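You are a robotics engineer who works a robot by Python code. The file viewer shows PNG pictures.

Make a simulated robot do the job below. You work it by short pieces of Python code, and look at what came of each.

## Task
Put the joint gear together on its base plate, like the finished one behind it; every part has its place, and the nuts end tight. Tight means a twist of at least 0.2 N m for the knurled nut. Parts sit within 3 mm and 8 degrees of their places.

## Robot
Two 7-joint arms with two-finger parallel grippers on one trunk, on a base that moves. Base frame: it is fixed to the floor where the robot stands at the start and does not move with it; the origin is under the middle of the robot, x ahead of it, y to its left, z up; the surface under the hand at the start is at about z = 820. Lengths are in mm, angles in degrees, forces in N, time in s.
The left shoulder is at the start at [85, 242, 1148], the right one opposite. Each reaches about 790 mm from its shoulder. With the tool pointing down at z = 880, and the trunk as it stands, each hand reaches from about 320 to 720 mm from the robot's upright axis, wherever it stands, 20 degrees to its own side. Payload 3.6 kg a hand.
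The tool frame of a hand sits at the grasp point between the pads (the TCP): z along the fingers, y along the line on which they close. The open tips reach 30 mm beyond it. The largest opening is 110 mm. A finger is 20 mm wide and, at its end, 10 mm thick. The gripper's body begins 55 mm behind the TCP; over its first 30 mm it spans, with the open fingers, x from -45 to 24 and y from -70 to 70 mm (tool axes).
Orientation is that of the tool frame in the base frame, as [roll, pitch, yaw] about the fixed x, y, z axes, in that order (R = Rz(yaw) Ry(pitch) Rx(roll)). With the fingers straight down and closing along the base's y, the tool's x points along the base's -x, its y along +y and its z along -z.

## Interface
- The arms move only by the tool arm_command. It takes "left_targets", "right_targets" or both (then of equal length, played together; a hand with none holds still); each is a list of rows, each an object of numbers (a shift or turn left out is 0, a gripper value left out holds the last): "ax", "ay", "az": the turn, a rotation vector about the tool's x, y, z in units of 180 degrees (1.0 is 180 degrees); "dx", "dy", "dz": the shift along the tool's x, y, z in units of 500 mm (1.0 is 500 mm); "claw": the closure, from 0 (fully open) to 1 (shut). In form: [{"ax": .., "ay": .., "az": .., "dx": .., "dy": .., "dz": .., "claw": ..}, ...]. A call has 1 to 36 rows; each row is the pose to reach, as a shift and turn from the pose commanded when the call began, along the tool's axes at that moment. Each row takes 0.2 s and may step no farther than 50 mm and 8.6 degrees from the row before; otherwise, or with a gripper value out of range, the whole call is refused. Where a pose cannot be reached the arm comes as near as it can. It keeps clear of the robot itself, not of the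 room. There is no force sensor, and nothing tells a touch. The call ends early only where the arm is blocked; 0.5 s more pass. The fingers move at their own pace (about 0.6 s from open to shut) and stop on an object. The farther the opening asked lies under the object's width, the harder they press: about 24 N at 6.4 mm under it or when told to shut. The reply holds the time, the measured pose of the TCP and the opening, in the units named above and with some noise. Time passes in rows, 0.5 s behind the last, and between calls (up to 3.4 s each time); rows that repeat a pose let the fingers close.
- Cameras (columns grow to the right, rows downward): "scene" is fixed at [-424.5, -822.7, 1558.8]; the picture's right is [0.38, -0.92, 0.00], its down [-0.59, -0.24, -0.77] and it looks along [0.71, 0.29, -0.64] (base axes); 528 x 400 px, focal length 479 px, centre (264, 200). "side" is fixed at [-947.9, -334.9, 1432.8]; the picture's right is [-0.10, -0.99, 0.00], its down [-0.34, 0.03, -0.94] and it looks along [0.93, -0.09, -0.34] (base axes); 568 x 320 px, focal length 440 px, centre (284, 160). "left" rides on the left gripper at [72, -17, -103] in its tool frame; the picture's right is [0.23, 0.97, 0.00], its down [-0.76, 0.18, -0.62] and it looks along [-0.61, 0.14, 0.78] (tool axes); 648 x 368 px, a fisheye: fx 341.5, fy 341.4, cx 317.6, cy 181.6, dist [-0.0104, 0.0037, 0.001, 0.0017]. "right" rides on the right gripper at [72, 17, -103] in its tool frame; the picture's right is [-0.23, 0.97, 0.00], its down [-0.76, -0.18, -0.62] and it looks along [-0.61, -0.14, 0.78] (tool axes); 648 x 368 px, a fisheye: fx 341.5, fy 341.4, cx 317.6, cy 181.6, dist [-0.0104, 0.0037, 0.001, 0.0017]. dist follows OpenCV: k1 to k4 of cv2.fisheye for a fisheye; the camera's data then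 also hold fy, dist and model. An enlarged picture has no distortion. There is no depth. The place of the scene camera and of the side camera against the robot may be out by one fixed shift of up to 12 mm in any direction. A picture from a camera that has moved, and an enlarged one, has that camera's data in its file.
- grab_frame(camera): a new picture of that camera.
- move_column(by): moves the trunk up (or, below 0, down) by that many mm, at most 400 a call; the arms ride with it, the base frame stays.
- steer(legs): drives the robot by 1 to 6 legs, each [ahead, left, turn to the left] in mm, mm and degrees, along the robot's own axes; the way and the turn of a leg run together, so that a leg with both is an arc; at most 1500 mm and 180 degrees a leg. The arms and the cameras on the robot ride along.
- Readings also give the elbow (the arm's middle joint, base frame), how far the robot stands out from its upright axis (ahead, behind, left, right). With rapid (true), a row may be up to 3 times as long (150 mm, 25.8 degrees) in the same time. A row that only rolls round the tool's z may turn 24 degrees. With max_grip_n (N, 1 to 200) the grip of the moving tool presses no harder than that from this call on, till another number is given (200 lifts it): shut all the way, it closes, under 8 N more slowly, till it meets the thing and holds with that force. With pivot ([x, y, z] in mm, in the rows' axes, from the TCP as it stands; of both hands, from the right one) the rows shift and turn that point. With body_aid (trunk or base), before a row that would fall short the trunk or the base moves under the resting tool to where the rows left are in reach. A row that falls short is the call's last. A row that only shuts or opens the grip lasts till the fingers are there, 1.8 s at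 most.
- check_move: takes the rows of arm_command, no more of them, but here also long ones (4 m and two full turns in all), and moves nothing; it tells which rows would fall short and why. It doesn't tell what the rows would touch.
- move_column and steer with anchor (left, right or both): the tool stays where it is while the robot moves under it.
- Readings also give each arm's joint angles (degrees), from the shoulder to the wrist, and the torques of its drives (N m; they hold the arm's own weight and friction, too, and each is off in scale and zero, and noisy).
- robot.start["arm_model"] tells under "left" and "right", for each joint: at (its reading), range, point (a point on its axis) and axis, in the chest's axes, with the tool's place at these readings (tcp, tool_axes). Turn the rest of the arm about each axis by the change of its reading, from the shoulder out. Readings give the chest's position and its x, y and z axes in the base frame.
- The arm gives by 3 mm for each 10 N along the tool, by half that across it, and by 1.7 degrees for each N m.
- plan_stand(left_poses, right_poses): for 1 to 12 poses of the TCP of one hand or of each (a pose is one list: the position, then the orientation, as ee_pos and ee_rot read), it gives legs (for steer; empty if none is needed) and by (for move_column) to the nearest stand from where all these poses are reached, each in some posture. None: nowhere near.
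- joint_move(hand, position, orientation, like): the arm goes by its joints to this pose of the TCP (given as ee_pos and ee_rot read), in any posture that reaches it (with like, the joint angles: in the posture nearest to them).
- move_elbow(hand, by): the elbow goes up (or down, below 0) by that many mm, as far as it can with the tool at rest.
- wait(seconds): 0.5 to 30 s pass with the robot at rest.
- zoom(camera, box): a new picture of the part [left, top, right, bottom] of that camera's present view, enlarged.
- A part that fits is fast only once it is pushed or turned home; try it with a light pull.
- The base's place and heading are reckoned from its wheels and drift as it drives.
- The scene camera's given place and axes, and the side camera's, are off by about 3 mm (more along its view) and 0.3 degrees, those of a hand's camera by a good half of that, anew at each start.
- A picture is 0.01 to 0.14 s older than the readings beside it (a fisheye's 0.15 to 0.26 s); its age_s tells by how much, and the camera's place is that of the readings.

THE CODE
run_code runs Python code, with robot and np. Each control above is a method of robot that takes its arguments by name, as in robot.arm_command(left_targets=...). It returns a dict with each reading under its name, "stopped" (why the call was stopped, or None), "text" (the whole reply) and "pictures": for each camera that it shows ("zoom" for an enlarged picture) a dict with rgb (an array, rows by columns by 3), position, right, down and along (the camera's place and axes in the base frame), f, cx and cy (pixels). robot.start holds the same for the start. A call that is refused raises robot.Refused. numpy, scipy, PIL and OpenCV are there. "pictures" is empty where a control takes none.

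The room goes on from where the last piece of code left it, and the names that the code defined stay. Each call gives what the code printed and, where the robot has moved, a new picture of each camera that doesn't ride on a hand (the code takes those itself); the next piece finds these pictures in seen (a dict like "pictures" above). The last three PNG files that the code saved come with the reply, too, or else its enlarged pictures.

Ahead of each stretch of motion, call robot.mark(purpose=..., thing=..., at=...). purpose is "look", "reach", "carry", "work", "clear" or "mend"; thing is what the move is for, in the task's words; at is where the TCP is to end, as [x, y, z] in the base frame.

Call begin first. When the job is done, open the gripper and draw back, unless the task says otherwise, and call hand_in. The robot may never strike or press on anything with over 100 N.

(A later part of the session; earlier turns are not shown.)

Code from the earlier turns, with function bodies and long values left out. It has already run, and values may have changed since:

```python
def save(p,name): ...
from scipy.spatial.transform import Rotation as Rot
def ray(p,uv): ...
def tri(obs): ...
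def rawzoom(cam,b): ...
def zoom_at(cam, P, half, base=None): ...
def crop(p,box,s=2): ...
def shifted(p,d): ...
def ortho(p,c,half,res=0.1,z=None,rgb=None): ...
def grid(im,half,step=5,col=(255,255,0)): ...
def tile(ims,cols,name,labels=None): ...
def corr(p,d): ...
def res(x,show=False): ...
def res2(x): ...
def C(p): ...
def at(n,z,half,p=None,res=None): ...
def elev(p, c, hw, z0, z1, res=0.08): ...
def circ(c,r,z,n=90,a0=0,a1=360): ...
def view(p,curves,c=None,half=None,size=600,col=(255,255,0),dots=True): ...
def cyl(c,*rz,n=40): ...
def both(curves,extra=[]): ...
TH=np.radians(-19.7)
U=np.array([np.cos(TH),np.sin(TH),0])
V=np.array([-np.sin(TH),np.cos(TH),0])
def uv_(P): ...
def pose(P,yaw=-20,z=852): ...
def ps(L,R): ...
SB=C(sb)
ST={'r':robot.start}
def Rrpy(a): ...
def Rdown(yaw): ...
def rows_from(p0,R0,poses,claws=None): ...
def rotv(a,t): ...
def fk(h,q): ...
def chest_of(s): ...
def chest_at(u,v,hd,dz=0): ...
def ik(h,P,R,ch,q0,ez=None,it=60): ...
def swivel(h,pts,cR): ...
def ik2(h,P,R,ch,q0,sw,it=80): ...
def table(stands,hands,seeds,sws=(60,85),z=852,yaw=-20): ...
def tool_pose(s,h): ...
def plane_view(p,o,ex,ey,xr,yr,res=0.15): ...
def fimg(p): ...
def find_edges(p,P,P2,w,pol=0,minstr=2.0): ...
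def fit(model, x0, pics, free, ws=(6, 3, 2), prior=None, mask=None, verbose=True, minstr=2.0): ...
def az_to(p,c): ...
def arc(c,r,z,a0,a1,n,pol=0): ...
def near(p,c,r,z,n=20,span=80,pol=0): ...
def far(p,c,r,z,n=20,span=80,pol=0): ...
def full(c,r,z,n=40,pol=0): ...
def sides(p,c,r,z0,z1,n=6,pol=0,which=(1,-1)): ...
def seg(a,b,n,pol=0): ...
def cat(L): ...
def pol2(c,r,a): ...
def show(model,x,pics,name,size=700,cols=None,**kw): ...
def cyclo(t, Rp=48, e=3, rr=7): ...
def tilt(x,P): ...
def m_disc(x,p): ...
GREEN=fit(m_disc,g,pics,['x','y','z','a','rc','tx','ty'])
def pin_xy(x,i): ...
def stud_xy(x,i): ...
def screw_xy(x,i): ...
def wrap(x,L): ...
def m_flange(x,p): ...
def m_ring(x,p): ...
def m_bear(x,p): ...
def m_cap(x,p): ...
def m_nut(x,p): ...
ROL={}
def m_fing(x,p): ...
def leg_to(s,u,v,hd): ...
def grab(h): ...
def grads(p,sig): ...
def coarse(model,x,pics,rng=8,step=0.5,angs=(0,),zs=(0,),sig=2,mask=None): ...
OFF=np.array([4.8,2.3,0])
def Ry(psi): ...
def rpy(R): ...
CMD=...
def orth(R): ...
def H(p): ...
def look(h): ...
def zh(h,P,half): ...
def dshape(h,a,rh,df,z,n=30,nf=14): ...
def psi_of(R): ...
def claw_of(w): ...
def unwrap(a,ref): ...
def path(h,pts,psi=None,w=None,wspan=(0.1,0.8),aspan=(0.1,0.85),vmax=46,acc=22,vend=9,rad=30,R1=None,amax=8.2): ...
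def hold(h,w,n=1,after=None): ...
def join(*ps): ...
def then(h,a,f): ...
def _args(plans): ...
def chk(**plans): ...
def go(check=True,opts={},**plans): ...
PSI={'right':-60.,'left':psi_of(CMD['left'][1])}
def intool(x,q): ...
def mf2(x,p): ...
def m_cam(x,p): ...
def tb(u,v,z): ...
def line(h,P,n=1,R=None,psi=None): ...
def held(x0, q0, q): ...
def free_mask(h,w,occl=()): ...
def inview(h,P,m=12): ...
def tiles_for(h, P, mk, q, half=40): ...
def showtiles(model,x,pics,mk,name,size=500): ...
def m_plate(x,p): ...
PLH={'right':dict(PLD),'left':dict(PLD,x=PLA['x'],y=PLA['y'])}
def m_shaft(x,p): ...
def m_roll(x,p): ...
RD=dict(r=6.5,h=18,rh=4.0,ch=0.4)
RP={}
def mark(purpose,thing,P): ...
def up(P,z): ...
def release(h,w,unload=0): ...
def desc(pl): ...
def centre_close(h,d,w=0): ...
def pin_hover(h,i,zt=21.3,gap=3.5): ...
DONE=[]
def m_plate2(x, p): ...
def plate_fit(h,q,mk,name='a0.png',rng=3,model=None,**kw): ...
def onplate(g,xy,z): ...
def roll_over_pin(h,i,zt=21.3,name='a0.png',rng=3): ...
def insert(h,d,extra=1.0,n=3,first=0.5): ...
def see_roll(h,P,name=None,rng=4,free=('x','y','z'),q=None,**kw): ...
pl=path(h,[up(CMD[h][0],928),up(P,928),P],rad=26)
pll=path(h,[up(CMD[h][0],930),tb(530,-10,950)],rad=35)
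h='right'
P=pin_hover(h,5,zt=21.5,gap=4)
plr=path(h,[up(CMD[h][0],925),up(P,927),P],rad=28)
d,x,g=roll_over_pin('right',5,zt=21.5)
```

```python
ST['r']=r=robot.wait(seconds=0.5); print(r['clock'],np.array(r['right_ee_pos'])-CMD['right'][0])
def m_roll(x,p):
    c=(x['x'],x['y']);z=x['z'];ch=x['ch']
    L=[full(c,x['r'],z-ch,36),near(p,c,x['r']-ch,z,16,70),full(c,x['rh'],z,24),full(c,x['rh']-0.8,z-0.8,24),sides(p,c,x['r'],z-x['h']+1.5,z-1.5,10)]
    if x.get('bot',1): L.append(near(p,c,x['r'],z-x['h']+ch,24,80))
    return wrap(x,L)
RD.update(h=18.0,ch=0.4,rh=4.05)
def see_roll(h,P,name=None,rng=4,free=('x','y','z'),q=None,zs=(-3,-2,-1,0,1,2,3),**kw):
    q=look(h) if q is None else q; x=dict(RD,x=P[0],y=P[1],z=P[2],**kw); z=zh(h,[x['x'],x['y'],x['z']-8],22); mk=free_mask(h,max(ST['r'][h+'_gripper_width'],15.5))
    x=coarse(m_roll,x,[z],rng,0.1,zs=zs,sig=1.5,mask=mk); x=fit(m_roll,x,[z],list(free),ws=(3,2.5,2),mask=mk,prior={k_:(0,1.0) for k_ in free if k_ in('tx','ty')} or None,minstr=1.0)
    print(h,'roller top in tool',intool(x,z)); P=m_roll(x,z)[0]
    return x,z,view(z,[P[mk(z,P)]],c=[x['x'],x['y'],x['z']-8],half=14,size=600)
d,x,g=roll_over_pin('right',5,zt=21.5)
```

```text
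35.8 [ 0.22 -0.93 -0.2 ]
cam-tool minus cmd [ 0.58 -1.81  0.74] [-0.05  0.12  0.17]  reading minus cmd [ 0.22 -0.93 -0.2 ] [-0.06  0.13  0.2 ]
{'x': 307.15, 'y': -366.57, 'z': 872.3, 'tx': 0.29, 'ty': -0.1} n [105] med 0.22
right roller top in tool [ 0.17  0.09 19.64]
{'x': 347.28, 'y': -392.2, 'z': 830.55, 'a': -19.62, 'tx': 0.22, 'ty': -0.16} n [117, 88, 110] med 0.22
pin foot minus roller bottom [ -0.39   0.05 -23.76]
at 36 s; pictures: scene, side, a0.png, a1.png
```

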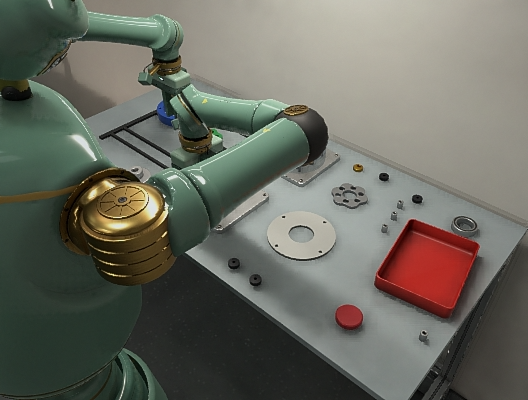

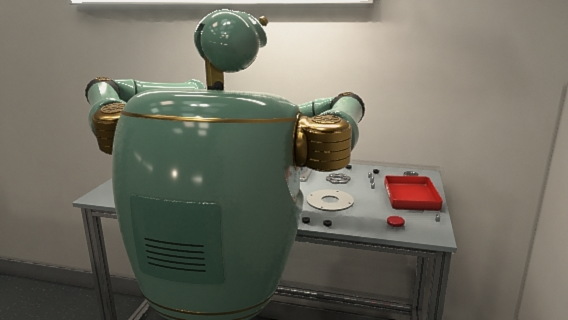

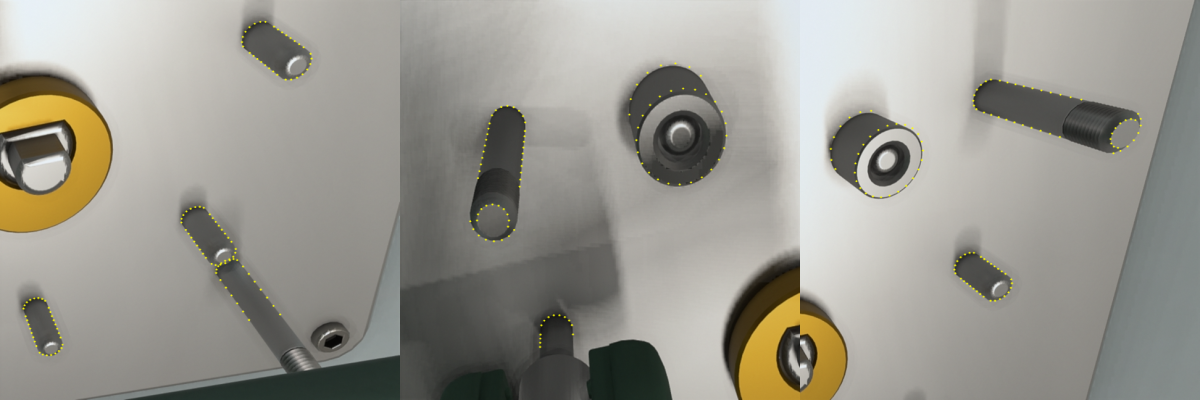

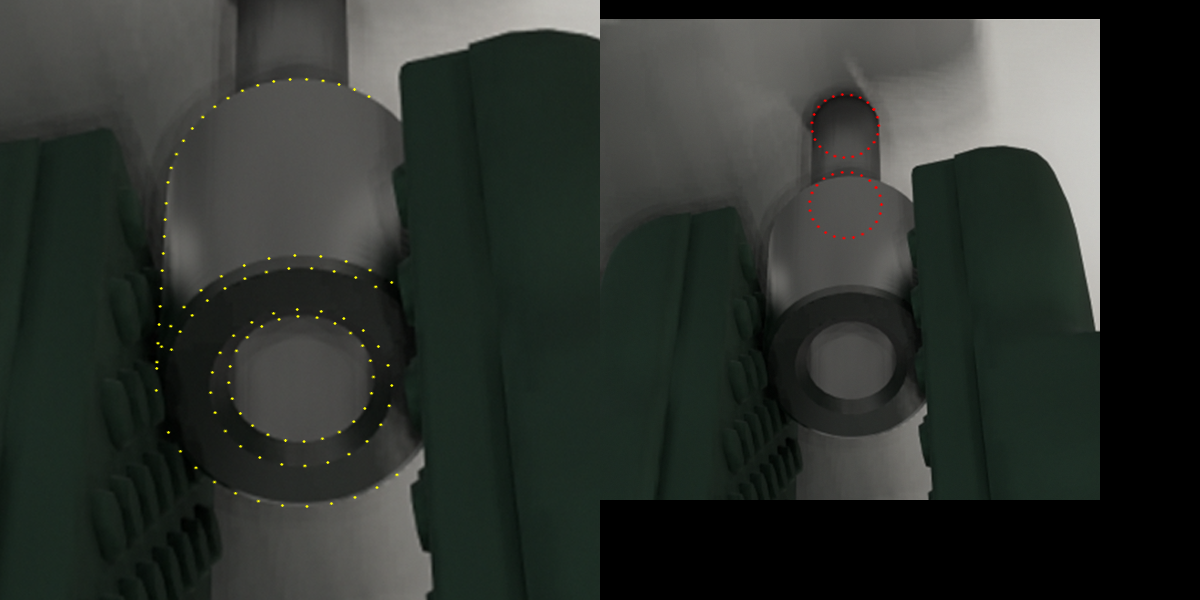

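```python
def settle(h,pl,n=1): return join(pl,hold(h,None,n,pl))
def seat_roller(h,i,d,zt,w=26):
    e0=np.array(ST['r'][h+'_ee_pos'])-CMD[h][0]
    r=go(**{h:settle(h,insert(h,d,extra=0.8,first=2.5))}); e=np.array(r[h+'_ee_pos'])-CMD[h][0]
    dd,x,g=roll_over_pin(h,i,zt=zt,name=None)
    if abs(dd[2])>2 or np.hypot(dd[0],dd[1])>1.3 or r['stopped']: raise RuntimeError('roller not seated')
    DONE.append(i); mark('clear','roller',up(CMD[h][0],900)); go(check=False,**{h:release(h,w)})
h='right'; seat_roller(h,5,d,19.6)
PF=up(np.array([ROL['rF']['x'],ROL['rF']['y'],0])+[4.0,-0.8,0],857.5)
mark('reach','roller',PF); pl=settle(h,path(h,[up(CMD[h][0],924),up(PF,915),PF],rad=30,psi=-100)); desc(pl); go(right=pl)
xr,zr,i1=see_roll(h,up(PF,836.8)); tile([i1],1,'a0.png')
```

```text
5 rows: every row is in reach
right t 37.0 err [-0.59 -0.37  1.96] [-0.06  0.13  0.2 ] w 11.7 q [  99.    7. -104.   99. -121.   91.  -24.] tq [13.71, -1.61, 5.15, 0.07, -0.4, -0.35, 0.17] elbow z 1131.5
cam-tool minus cmd [ 0.3  -1.64  2.07] [-0.01  0.14  0.23]  reading minus cmd [-0.59 -0.37  1.96] [-0.06  0.13  0.2 ]
{'x': 306.31, 'y': -366.55, 'z': 848.74, 'tx': 0.12, 'ty': 0.25} n [110] med 0.4
right roller top in tool [-0.09 -0.   19.98]
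{'x': 346.97, 'y': -392.24, 'z': 830.91, 'a': -19.5, 'tx': 0.3, 'ty': -0.06} n [91, 75, 40, 91, 24] med 0.21
pin foot minus roller bottom [ 0.2  -0.03  0.27]
right t 37.6 err [-0.19  1.13 -1.34] [-0.03  0.22  0.2 ] w 25.9 q [  99.    7. -104.   99. -121.   91.  -24.] tq [15.34, -1.8, 6.14, 0.54, -0.13, -0.12, 0.19] elbow z 1128.1
[[411, -240, 889], [412, -259, 922], [413, -304, 923], [415, -349, 922], [417, -394, 921], [418, -440, 921], [420, -485, 920], [421, -530, 919], [423, -575, 919], [425, -621, 918], [426, -666, 917], [428, -711, 916], [430, -756, 916], [431, -791, 900], [431, -794, 873], [431, -794, 858], [431, -794, 858]]
17 rows: every row is in reach
right t 41.4 err [0.14 0.43 0.8 ] [ 0.09 -0.05 -0.2 ] w 25.9 q [ 105.   81. -114.   92. -114.   84.  -93.] tq [10.05, -2.72, 6.07, 0.53, -0.18, -0.04, 0.21] elbow z 1143.0
cam-tool minus cmd [ 0.13 -1.43  0.46] [ 0.01 -0.04 -0.09]  reading minus cmd [0.14 0.43 0.8 ] [ 0.09 -0.05 -0.2 ]
{'x': 139.86, 'y': -894.4, 'z': 836.89} n [136] med 0.27
right roller top in tool [ 0.43  1.66 21.07]
at 41 s; pictures: scene, side, a1.png, a0.png
```

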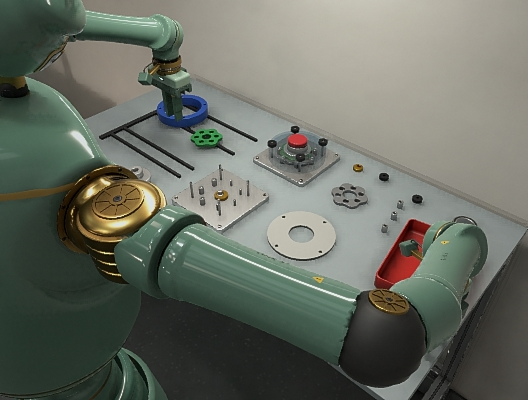

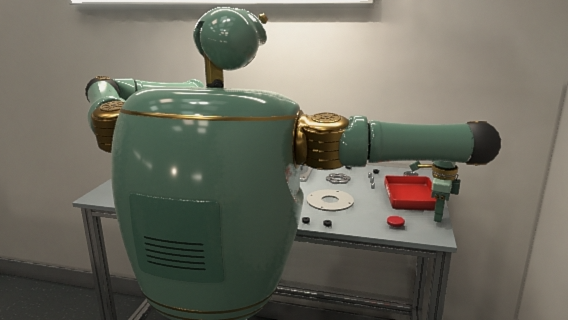

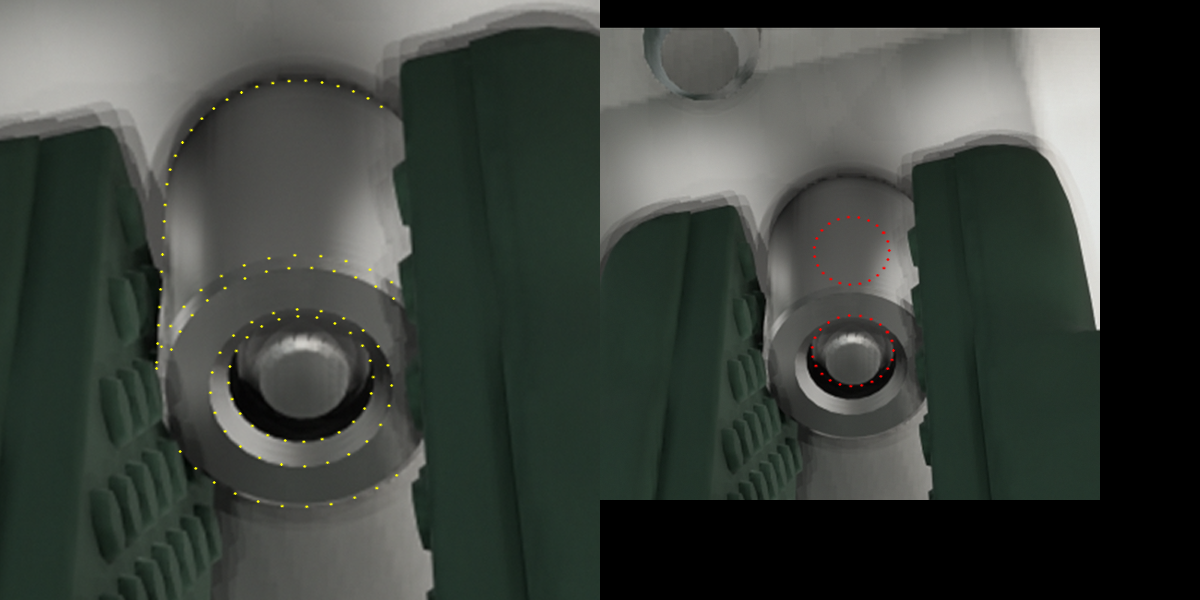

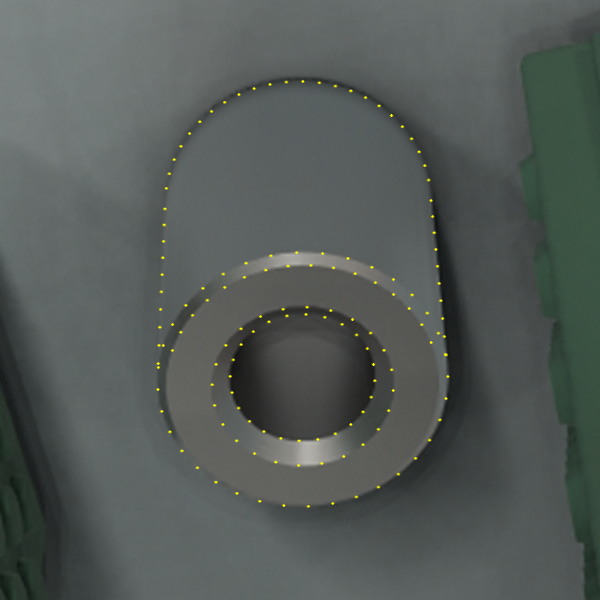

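```python
def fetch_roller(h,xr,zr,i,psi):
    dr=intool(xr,zr); go(check=False,**{h:centre_close(h,[dr[0],dr[1],0]) if abs(dr[1])>0.6 or abs(dr[0])>1.5 else hold(h,0)})
    zt=dr[2]; P=pin_hover(h,i,zt=zt,gap=4)+[-0.4,0.8,0]
    pl=settle(h,path(h,[up(CMD[h][0],925),up(P,927),P],rad=26,psi=psi,vend=6)); desc(pl)
    mark('carry','roller',P+[0,0,-21]); go(**{h:pl})
    return roll_over_pin(h,i,zt=zt)+(zt,)
d,x,g,zt=fetch_roller('right',xr,zr,6,-114)
```

```text
right t 42.3 err [0.88 1.08 0.5 ] [ 0.09 -0.05 -0.2 ] w 11.9 q [ 105.   81. -114.   91. -114.   84.  -93.] tq [10.0, -2.77, 6.03, 0.33, -0.11, -0.09, 0.17] elbow z 1144.4
[[433, -794, 880], [432, -785, 920], [431, -741, 925], [430, -695, 925], [429, -650, 926], [428, -604, 926], [427, -558, 926], [426, -513, 926], [425, -467, 926], [424, -422, 926], [423, -376, 927], [422, -330, 927], [421, -292, 924], [421, -281, 903], [421, -281, 891], [421, -281, 891]]
16 rows: every row is in reach
right t 45.7 err [0.67 0.04 0.73] [-0.21 -0.22 -0.1 ] w 11.9 q [ 101.   15. -102.  105. -121.   94.   -4.] tq [15.28, -1.14, 6.23, 0.97, -0.2, -0.16, 0.2] elbow z 1139.7
cam-tool minus cmd [-0.34 -1.66  0.05] [-0.14 -0.08  0.18]  reading minus cmd [0.67 0.04 0.73] [-0.21 -0.22 -0.1 ]
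{'x': 300.65, 'y': -408.98, 'z': 869.86, 'tx': -0.09, 'ty': -0.18} n [103] med 0.26
right roller top in tool [-0.56  0.03 20.96]
{'x': 345.52, 'y': -391.65, 'z': 827.18, 'a': -19.36, 'tx': 0.21, 'ty': -0.29} n [102, 50, 48, 77, 23] med 0.24
pin foot minus roller bottom [ -0.52   1.56 -24.98]
at 46 s; pictures: scene, side, a0.png, a1.png
```

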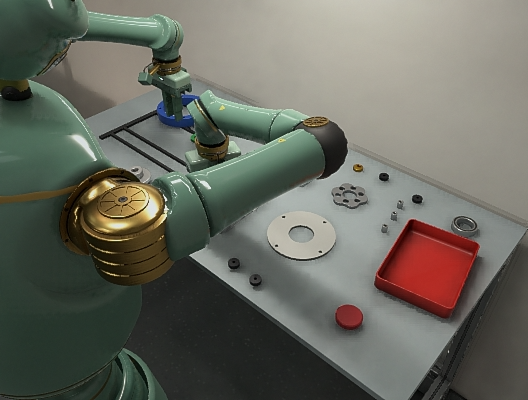

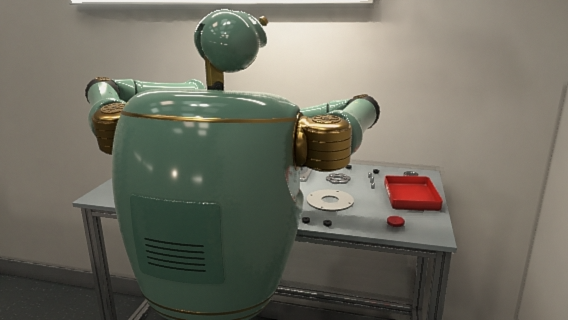

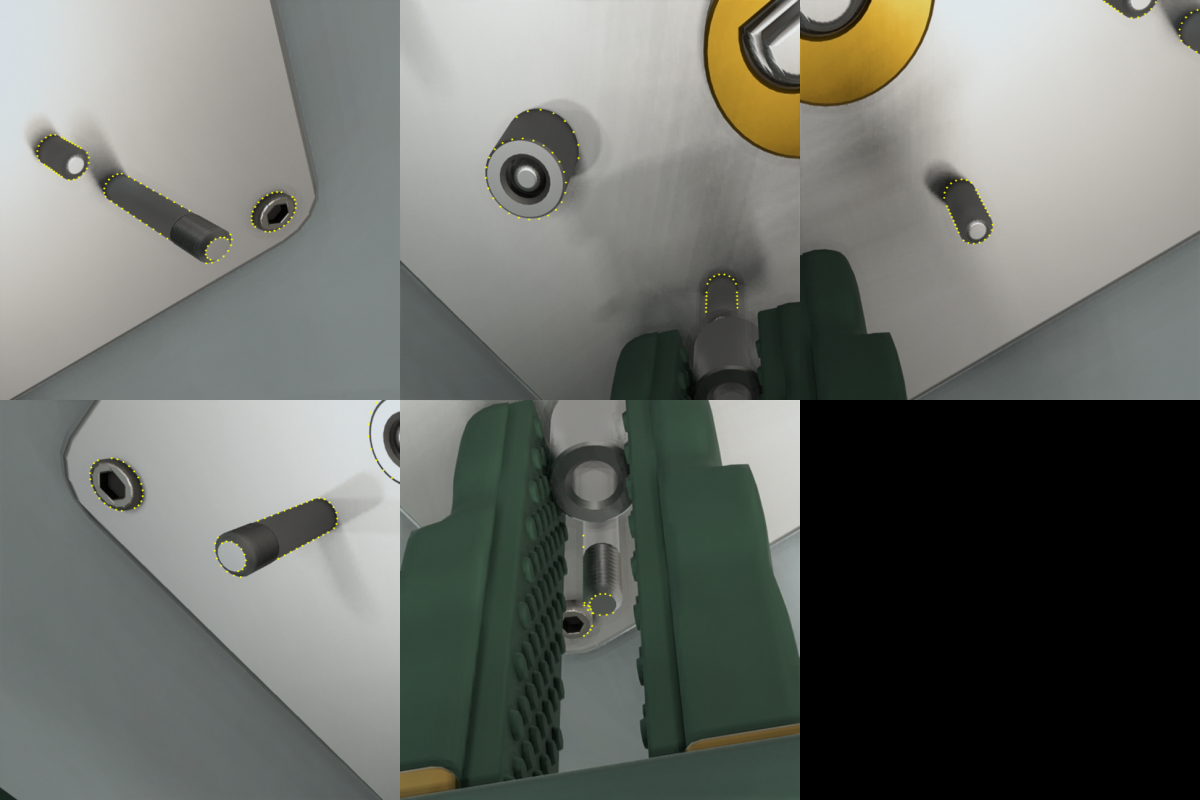

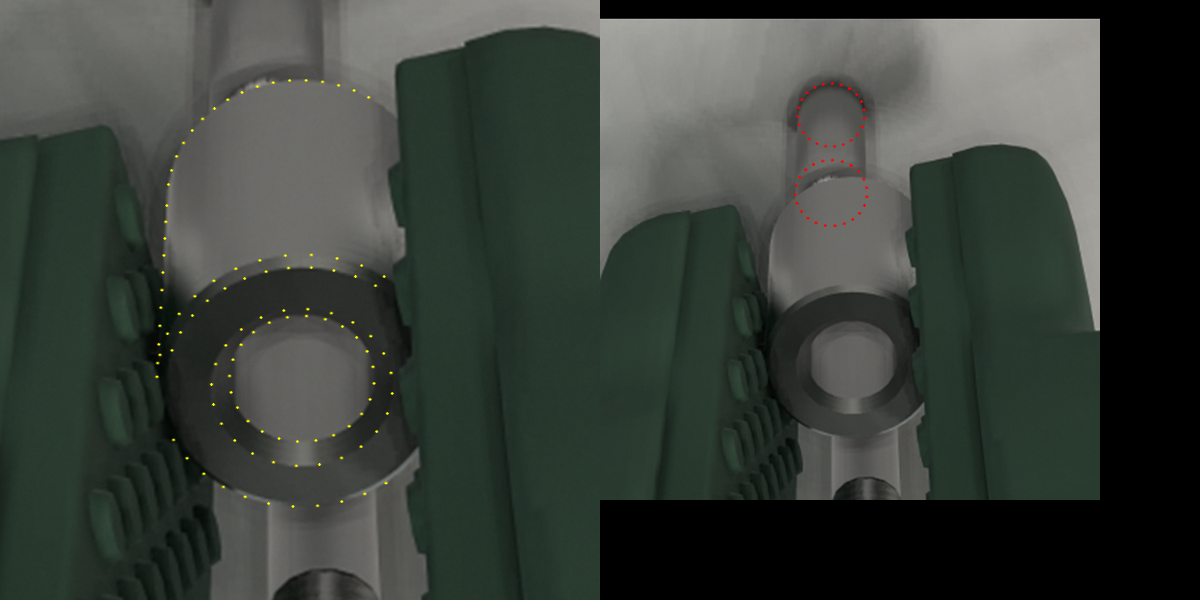

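```python
_look=look
def look(h):
    if ST.get('rested')!=ST['r']['clock']:
        ST['r']=robot.wait(seconds=0.5); ST['rested']=ST['r']['clock']
    return _look(h)
def settle(h,pl,n=1): return pl
d,x,g=roll_over_pin('right',6,zt=zt,name=None)
```

```text
cam-tool minus cmd [-0.23 -1.75  0.24] [-0.12 -0.08  0.21]  reading minus cmd [ 0.77 -0.06  0.93] [-0.14 -0.14 -0.1 ]
{'x': 300.83, 'y': -409.05, 'z': 870.24, 'tx': -0.07, 'ty': -0.14} n [103] med 0.24
right roller top in tool [-0.51  0.07 20.77]
{'x': 346.53, 'y': -392.45, 'z': 830.75, 'a': -19.36, 'tx': 0.15, 'ty': -0.21} n [102, 45, 77, 42, 22] med 0.21
pin foot minus roller bottom [  0.33   0.83 -21.7 ]
at 46 s; pictures: scene, side, a1.png
```

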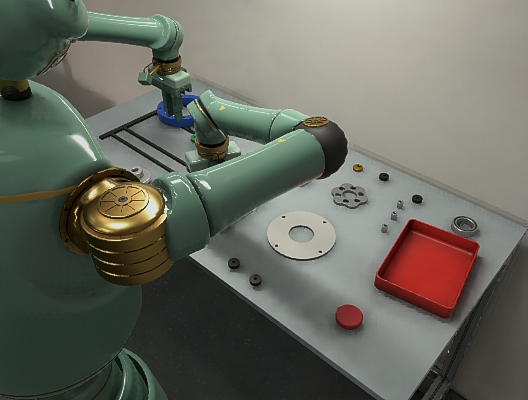

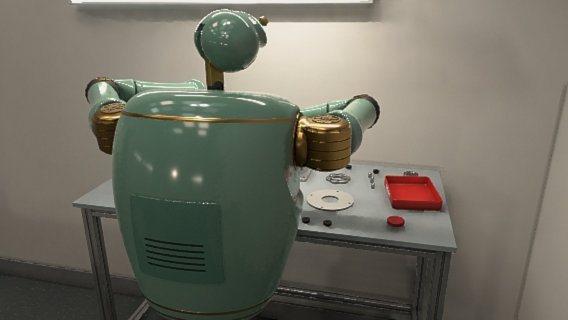

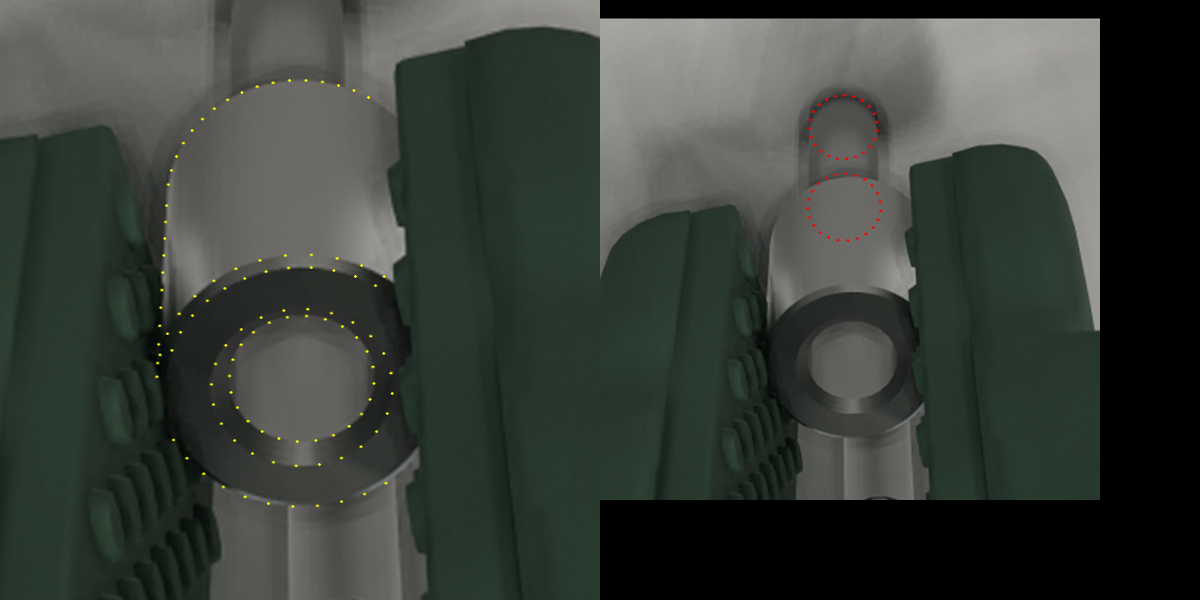

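```python
h='right'; seat_roller(h,6,d,20.8,w=24)
p=rawzoom('scene',[60,200,240,400]);p['cam']='scene';save(p,'a0.png'); A0=C(p)
ax=np.array(ST['r']['robot x, y, heading'][:2])-OFF[:2]
for uv in [(142,262),(143,285),(141,305),(134,325),(125,345),(150,385),(165,398)]:
    d_=ray(SB,uv)[0]; o=SB['position']; t=-np.dot(o[:2]-ax,d_[:2])/np.dot(d_[:2],d_[:2]); P=o+t*d_; e=uv_(P[:2]-ax); print(uv,e,round(P[2]),round(np.hypot(*e)))
```

```text
4 rows: every row is in reach
right t 47.3 err [0.24 1.11 2.53] [-0.07 -0.07 -0.1 ] w 11.9 q [  98.   15. -103.  104. -123.   92.   -3.] tq [14.25, -2.55, 5.34, 0.89, -0.18, -0.46, 0.21] elbow z 1128.6
cam-tool minus cmd [-0.29 -0.66  1.16] [-0.24 -0.13 -0.1 ]  reading minus cmd [0.14 1.21 2.53] [-0.21 -0.08 -0.1 ]
{'x': 300.92, 'y': -407.3, 'z': 848.23, 'tx': -0.12, 'ty': 0.13} n [109] med 0.29
right roller top in tool [-0.74  0.02 21.21]
{'x': 346.08, 'y': -391.7, 'z': 830.65, 'a': -19.59, 'tx': 0.09, 'ty': -0.28} n [102, 77, 32, 39, 16] med 0.2
pin foot minus roller bottom [-0.19  0.03  0.18]
right t 48.5 err [ 0.74  0.41 -0.07] [-0.21 -0.08  0.  ] w 23.7 q [  98.   15. -103.  104. -123.   92.   -3.] tq [15.68, -0.97, 6.22, 1.09, -0.17, -0.08, 0.19] elbow z 1129.1
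(142, 262) [170.4  -87.61] 920 192
(143, 285) [164.31 -81.83] 858 184
(141, 305) [154.4  -73.04] 800 171
(134, 325) [135.87 -58.37] 741 148
(125, 345) [111.97 -42.38] 681 120
(150, 385) [132.77 -56.12] 510 144
(165, 398) [152.67 -71.57] 442 169
at 49 s; pictures: scene, side, a1.png, a0.png
```

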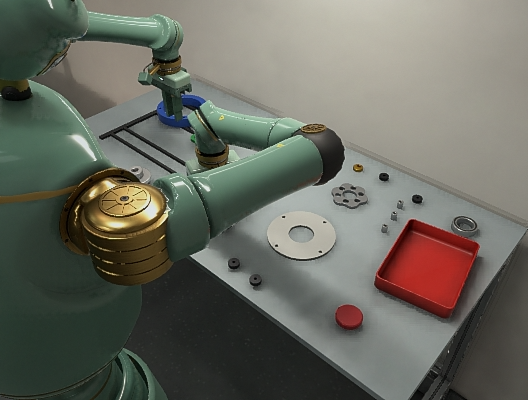

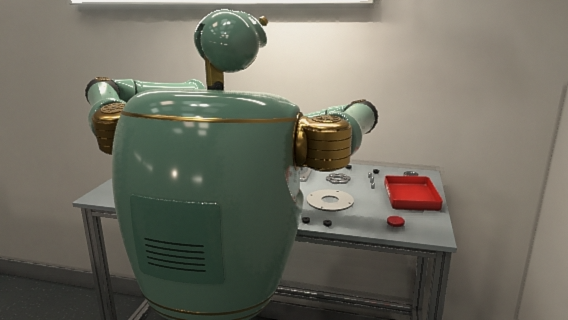

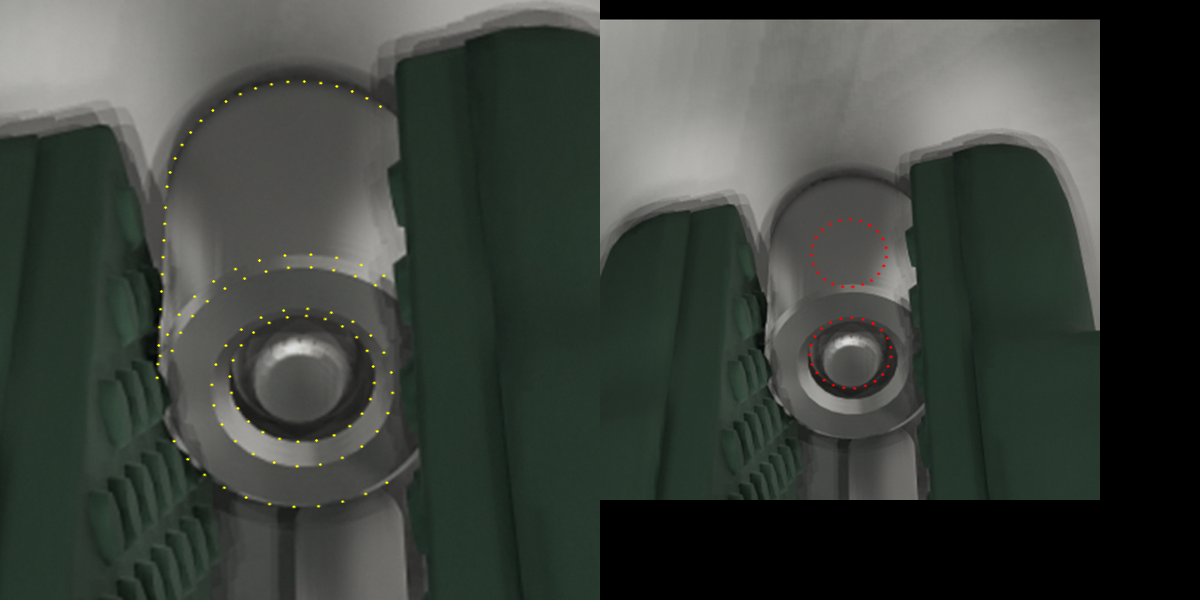

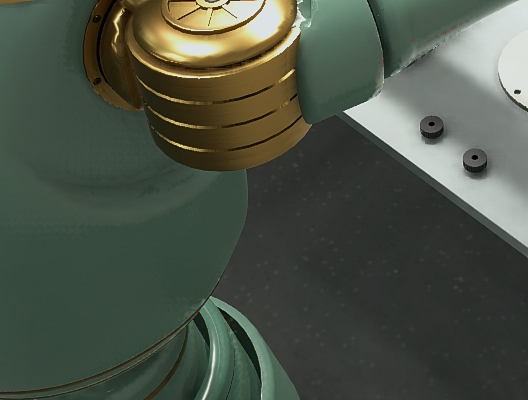

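```python
def rawuv(u,v,z): return u*U+v*V+np.array([0,0,z])
mark('reach','roller',rawuv(625,-597,857.5))
pl=path(h,[up(CMD[h][0],925),rawuv(452,-710,925)],psi=-104,w=27,wspan=(0.2,1),rad=30); desc(pl); go(right=pl)
def do_steer(u,v,hd):
    s=dict(ST['r']); c0=chest_of(s); b0=np.array(s['robot x, y, heading']); b0[2]=np.degrees(np.arctan2(-c0[1][0,1],c0[1][1,1])); s['robot x, y, heading']=b0
    leg=leg_to(s,u,v,hd); print(leg); r=robot.steer(legs=[leg]); ST['r']=r
    c1=chest_of(r); b1=np.array(r['robot x, y, heading']); b1[2]=np.degrees(np.arctan2(-c1[1][0,1],c1[1][1,1]))
    Rz=rotv([0,0,1],np.radians(b1[2]-b0[2]))
    for k_ in CMD:
        p,R=CMD[k_]; CMD[k_]=(Rz@(p-[b0[0],b0[1],0])+[b1[0],b1[1],0],Rz@R); PSI[k_]+=b1[2]-b0[2]
        p_,R_=tool_pose(r,k_); print(k_,uv_(CMD[k_][0]),PSI[k_],'err',p_-CMD[k_][0],np.degrees(Rot.from_matrix(R_@CMD[k_][1].T).as_rotvec()))
    print(r['stopped'],uv_(b1),b1[2]-np.degrees(TH)); return r
r=do_steer(76,-285,14)
q=look('right'); save(q,'a0.png'); ql=look('left'); save(ql,'a1.png')
```

```text
[[421, -281, 889], [422, -295, 922], [425, -337, 925], [428, -379, 925], [431, -422, 925], [434, -464, 925], [437, -507, 925], [440, -549, 925], [443, -592, 925], [447, -634, 925], [449, -671, 925], [451, -696, 925], [452, -710, 925]]
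13 rows: every row is in reach
right t 51.6 err [ 0.19 -0.09 -0.2 ] [0.17 0.25 0.1 ] w 26.9 q [ 118.   76. -116.  102. -117.   96.  -80.] tq [10.49, -4.92, 6.21, 0.47, -0.19, -0.07, 0.21] elbow z 1164.8
[78.76796451601383, -22.572651146935772, 13.508654846151472]
right [ 621.96 -603.56] -90.63990535413413 err [-2.9 -2.4  0.5] [-0.06  0.13  0.04]
left [538.87 100.06] 13.360094645865875 err [-1.96 -1.66  0.2 ] [ 0.2  -0.02  0.04]
None [  76.45 -283.52] 13.851439799714402
cam-tool minus cmd [-0.67 -3.4  -0.88] [-0.11  0.15  0.1 ]  reading minus cmd [-2.8 -2.7  0.1] [-0.06  0.13  0.04]
cam-tool minus cmd [-1.02 -3.06  0.43] [ 0.32 -0.14 -0.13]  reading minus cmd [-1.46 -2.16 -0.2 ] [0.21 0.08 0.04]
at 54 s; pictures: scene, side, a0.png, a1.png
```

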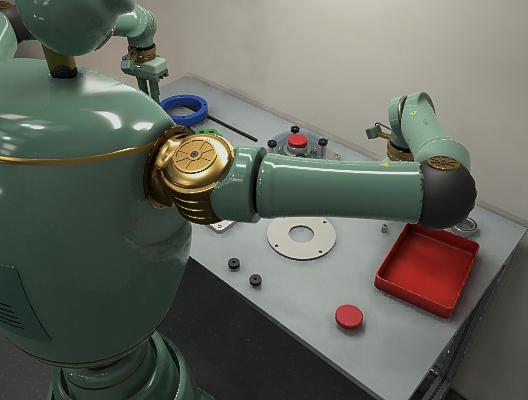

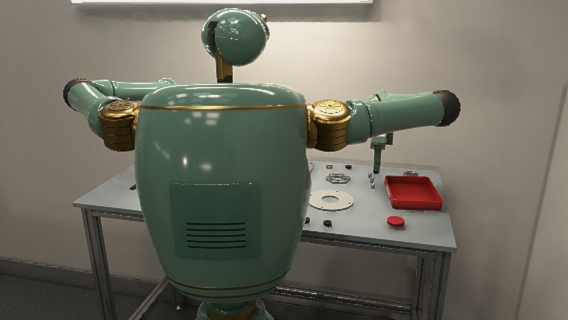

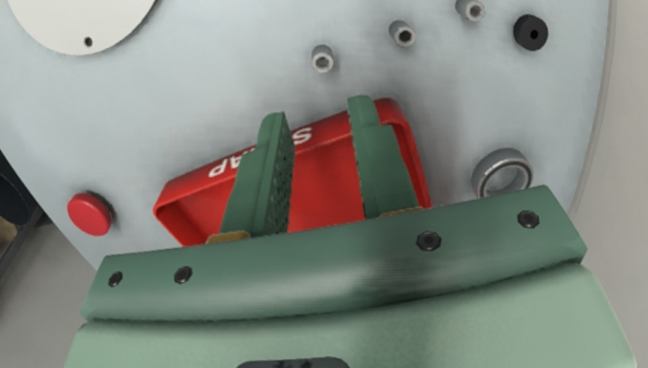

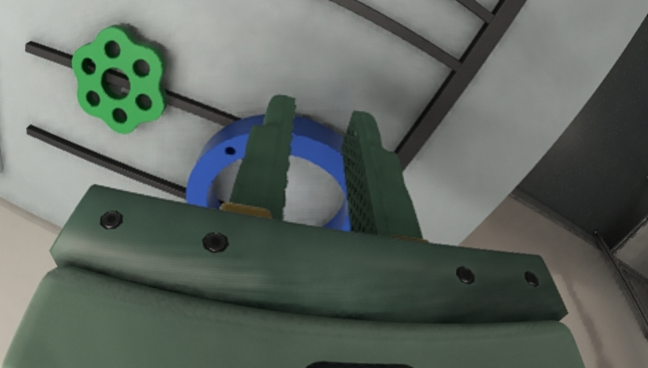

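```python
CMD['right']=(CMD['right'][0]+[-1.8,-2.7,0],CMD['right'][1]); CMD['left']=(CMD['left'][0]+[-1.5,-2.3,0],CMD['left'][1])
ims=[]
for n in ['rE','rD','rC']:
    x=dict(RD,x=ROL[n]['x']+4,y=ROL[n]['y'],z=836.8); z=zh('right',[x['x'],x['y'],830],22)
    x=coarse(m_roll,x,[z],9,0.2,sig=1.5); x=fit(m_roll,x,[z],['x','y'],ws=(4,3,2),minstr=1); RP[n]=x; ims.append(view(z,[m_roll(x,z)[0]],size=400)); print(n,x['x']-ROL[n]['x'],x['y']-ROL[n]['y'])
def m_disc(x,p):
    c=(x['x'],x['y']); t=np.linspace(0,2*np.pi,150,endpoint=False); a=np.radians(x['a']+x['ph']); R=np.array([[np.cos(a),-np.sin(a)],[np.sin(a),np.cos(a)]]); ch=x['ch']
    f=lambda t:np.c_[cyclo(t,x['Rp'],x['e'],x['rr'])@R.T+c,np.full(len(t),x['z']-ch)]
    L=[(f(t),f(t+1e-3),np.zeros(len(t))),full(c,x['rc'],x['z']-ch,40),far(p,c,x['rc']+ch,x['z'],16,70)]
    for i in range(6):
        q_=pol2(c,x['rp'],x['a']+60*i); L+=[full(q_,x['rh'],x['z']-ch,20),far(p,q_,x['rh']+ch,x['z'],8,70)]
    return wrap(x,L)
x=dict(GREEN,x=GREEN['x']+4,y=GREEN['y']+1,z=836,e=3.5,rr=7,ch=0.6,rc=12.8,rh=6.9,rp=27.5); z=zh('left',[x['x'],x['y'],832],52)
x=coarse(m_disc,x,[z],9,0.25,sig=1.5); x=fit(m_disc,x,[z],['x','y','a','rr','rc','rh','rp','e','ch'],ws=(4,3,2),minstr=1); print(x['x']-GREEN['x'],x['y']-GREEN['y']); GREEN2=x
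tile(ims,3,'a0.png'); show(m_disc,x,[z],'a1.png',1000)
```

```text
{'x': 387.66, 'y': -774.87} n [136] med 0.24
rE 4.709259968301694 -1.9083141319101742
{'x': 436.92, 'y': -785.9} n [139] med 0.31
rD 4.92808010636395 -1.8256556344560977
{'x': 482.61, 'y': -791.59} n [137] med 0.26
rC 5.113219401469792 -1.7922041293296616
{'x': 564.04, 'y': -240.85, 'a': -2.95, 'rr': 6.77, 'rc': 13.39, 'rh': 6.94, 'rp': 27.69, 'e': 3.5, 'ch': 0.01} n [374] med 0.14
6.375660678780946 0.1032939672524833
at 54 s; pictures: a0.png, a1.png
```

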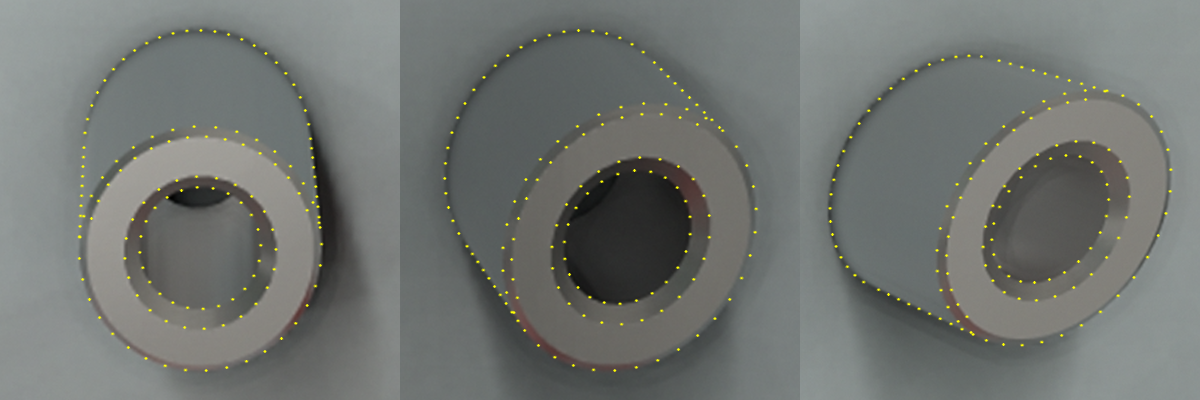

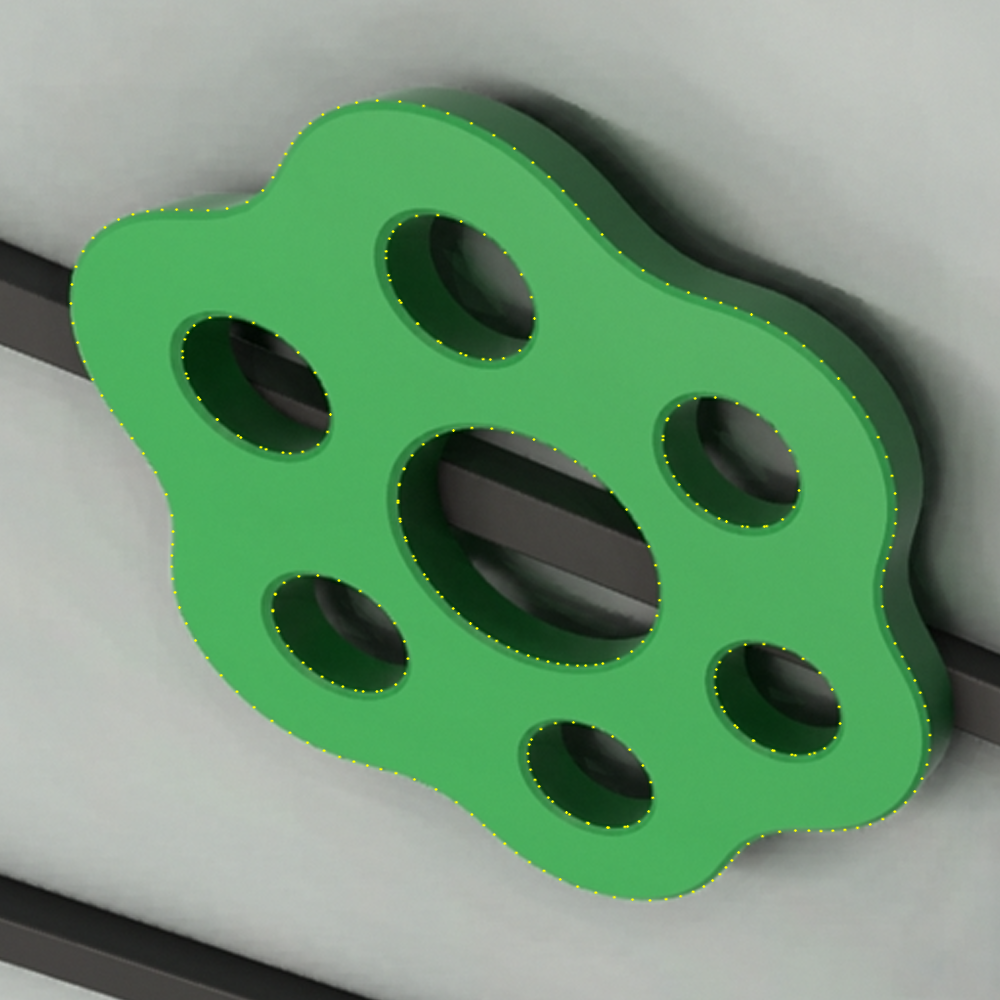

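```python
OFFR=np.array([4.9,-1.85,0]); PLH['right'].update(x=347.8,y=-392.8,z=830.7)
h='right'; P=np.array([RP['rE']['x'],RP['rE']['y'],857.5])+CMD[h][0]-q['tp']; P[2]=857.5
mark('reach','roller',P); go(right=path(h,[up(P,885),P],rad=15))
xr,zr,i1=see_roll(h,up(P,836.8)); tile([i1],1,'a2.png')
dr=intool(xr,zr); assert abs(dr[1])<3 and abs(dr[0])<4 and 18<dr[2]<23.5
d,x,g,zt=fetch_roller('right',xr,zr,2,-85)
```

```text
4 rows: every row is in reach
right t 55.1 err [ 0.57 -1.12 -0.5 ] [-0.02  0.22  0.04] w 26.9 q [ 107.   72. -116.   99. -115.   83.  -73.] tq [11.87, -1.98, 6.14, 0.68, -0.15, -0.13, 0.19] elbow z 1146.3
cam-tool minus cmd [-0.78 -0.75 -0.53] [-0.05  0.02 -0.  ]  reading minus cmd [ 0.27  0.78 -0.4 ] [-0.06  0.13  0.04]
{'x': 386.53, 'y': -775.24, 'z': 836.82} n [136] med 0.26
right roller top in tool [-0.    0.83 20.15]
right t 56.8 err [ 0.19  0.27 -0.1 ] [-0.06  0.13  0.04] w 12.2 q [ 107.   72. -116.   99. -115.   83.  -73.] tq [10.48, -2.99, 5.8, 0.45, 0.04, -0.21, 0.16] elbow z 1146.3
[[626, -599, 880], [623, -590, 920], [609, -548, 925], [594, -505, 926], [580, -461, 926], [565, -418, 926], [551, -374, 926], [536, -331, 926], [521, -287, 927], [509, -251, 924], [506, -241, 902], [506, -241, 890]]
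12 rows: every row is in reach
right t 59.7 err [ 0.52  0.25 -1.65] [-0.12 -0.07  0.  ] w 12.2 q [ 103.   23. -105.  110. -120.   91.  -21.] tq [15.37, -0.79, 6.03, 0.88, -0.15, -0.11, 0.14] elbow z 1146.0
cam-tool minus cmd [ 0.91 -0.05 -2.3 ] [-0.24 -0.04  0.14]  reading minus cmd [ 0.22  0.75 -1.75] [-0.22 -0.05  0.2 ]
{'x': 396.36, 'y': -396.68, 'z': 867.65, 'tx': 0.01, 'ty': -0.28} n [112] med 0.2
right roller top in tool [ 1.07  0.1  19.9 ]
{'x': 346.77, 'y': -392.63, 'z': 829.56, 'a': -19.52, 'tx': 0.28, 'ty': -0.18} n [126, 82, 89, 18] med 0.62
pin foot minus roller bottom [ -2.01  -1.53 -19.97]
at 60 s; pictures: scene, side, a2.png, a0.png, a1.png
```

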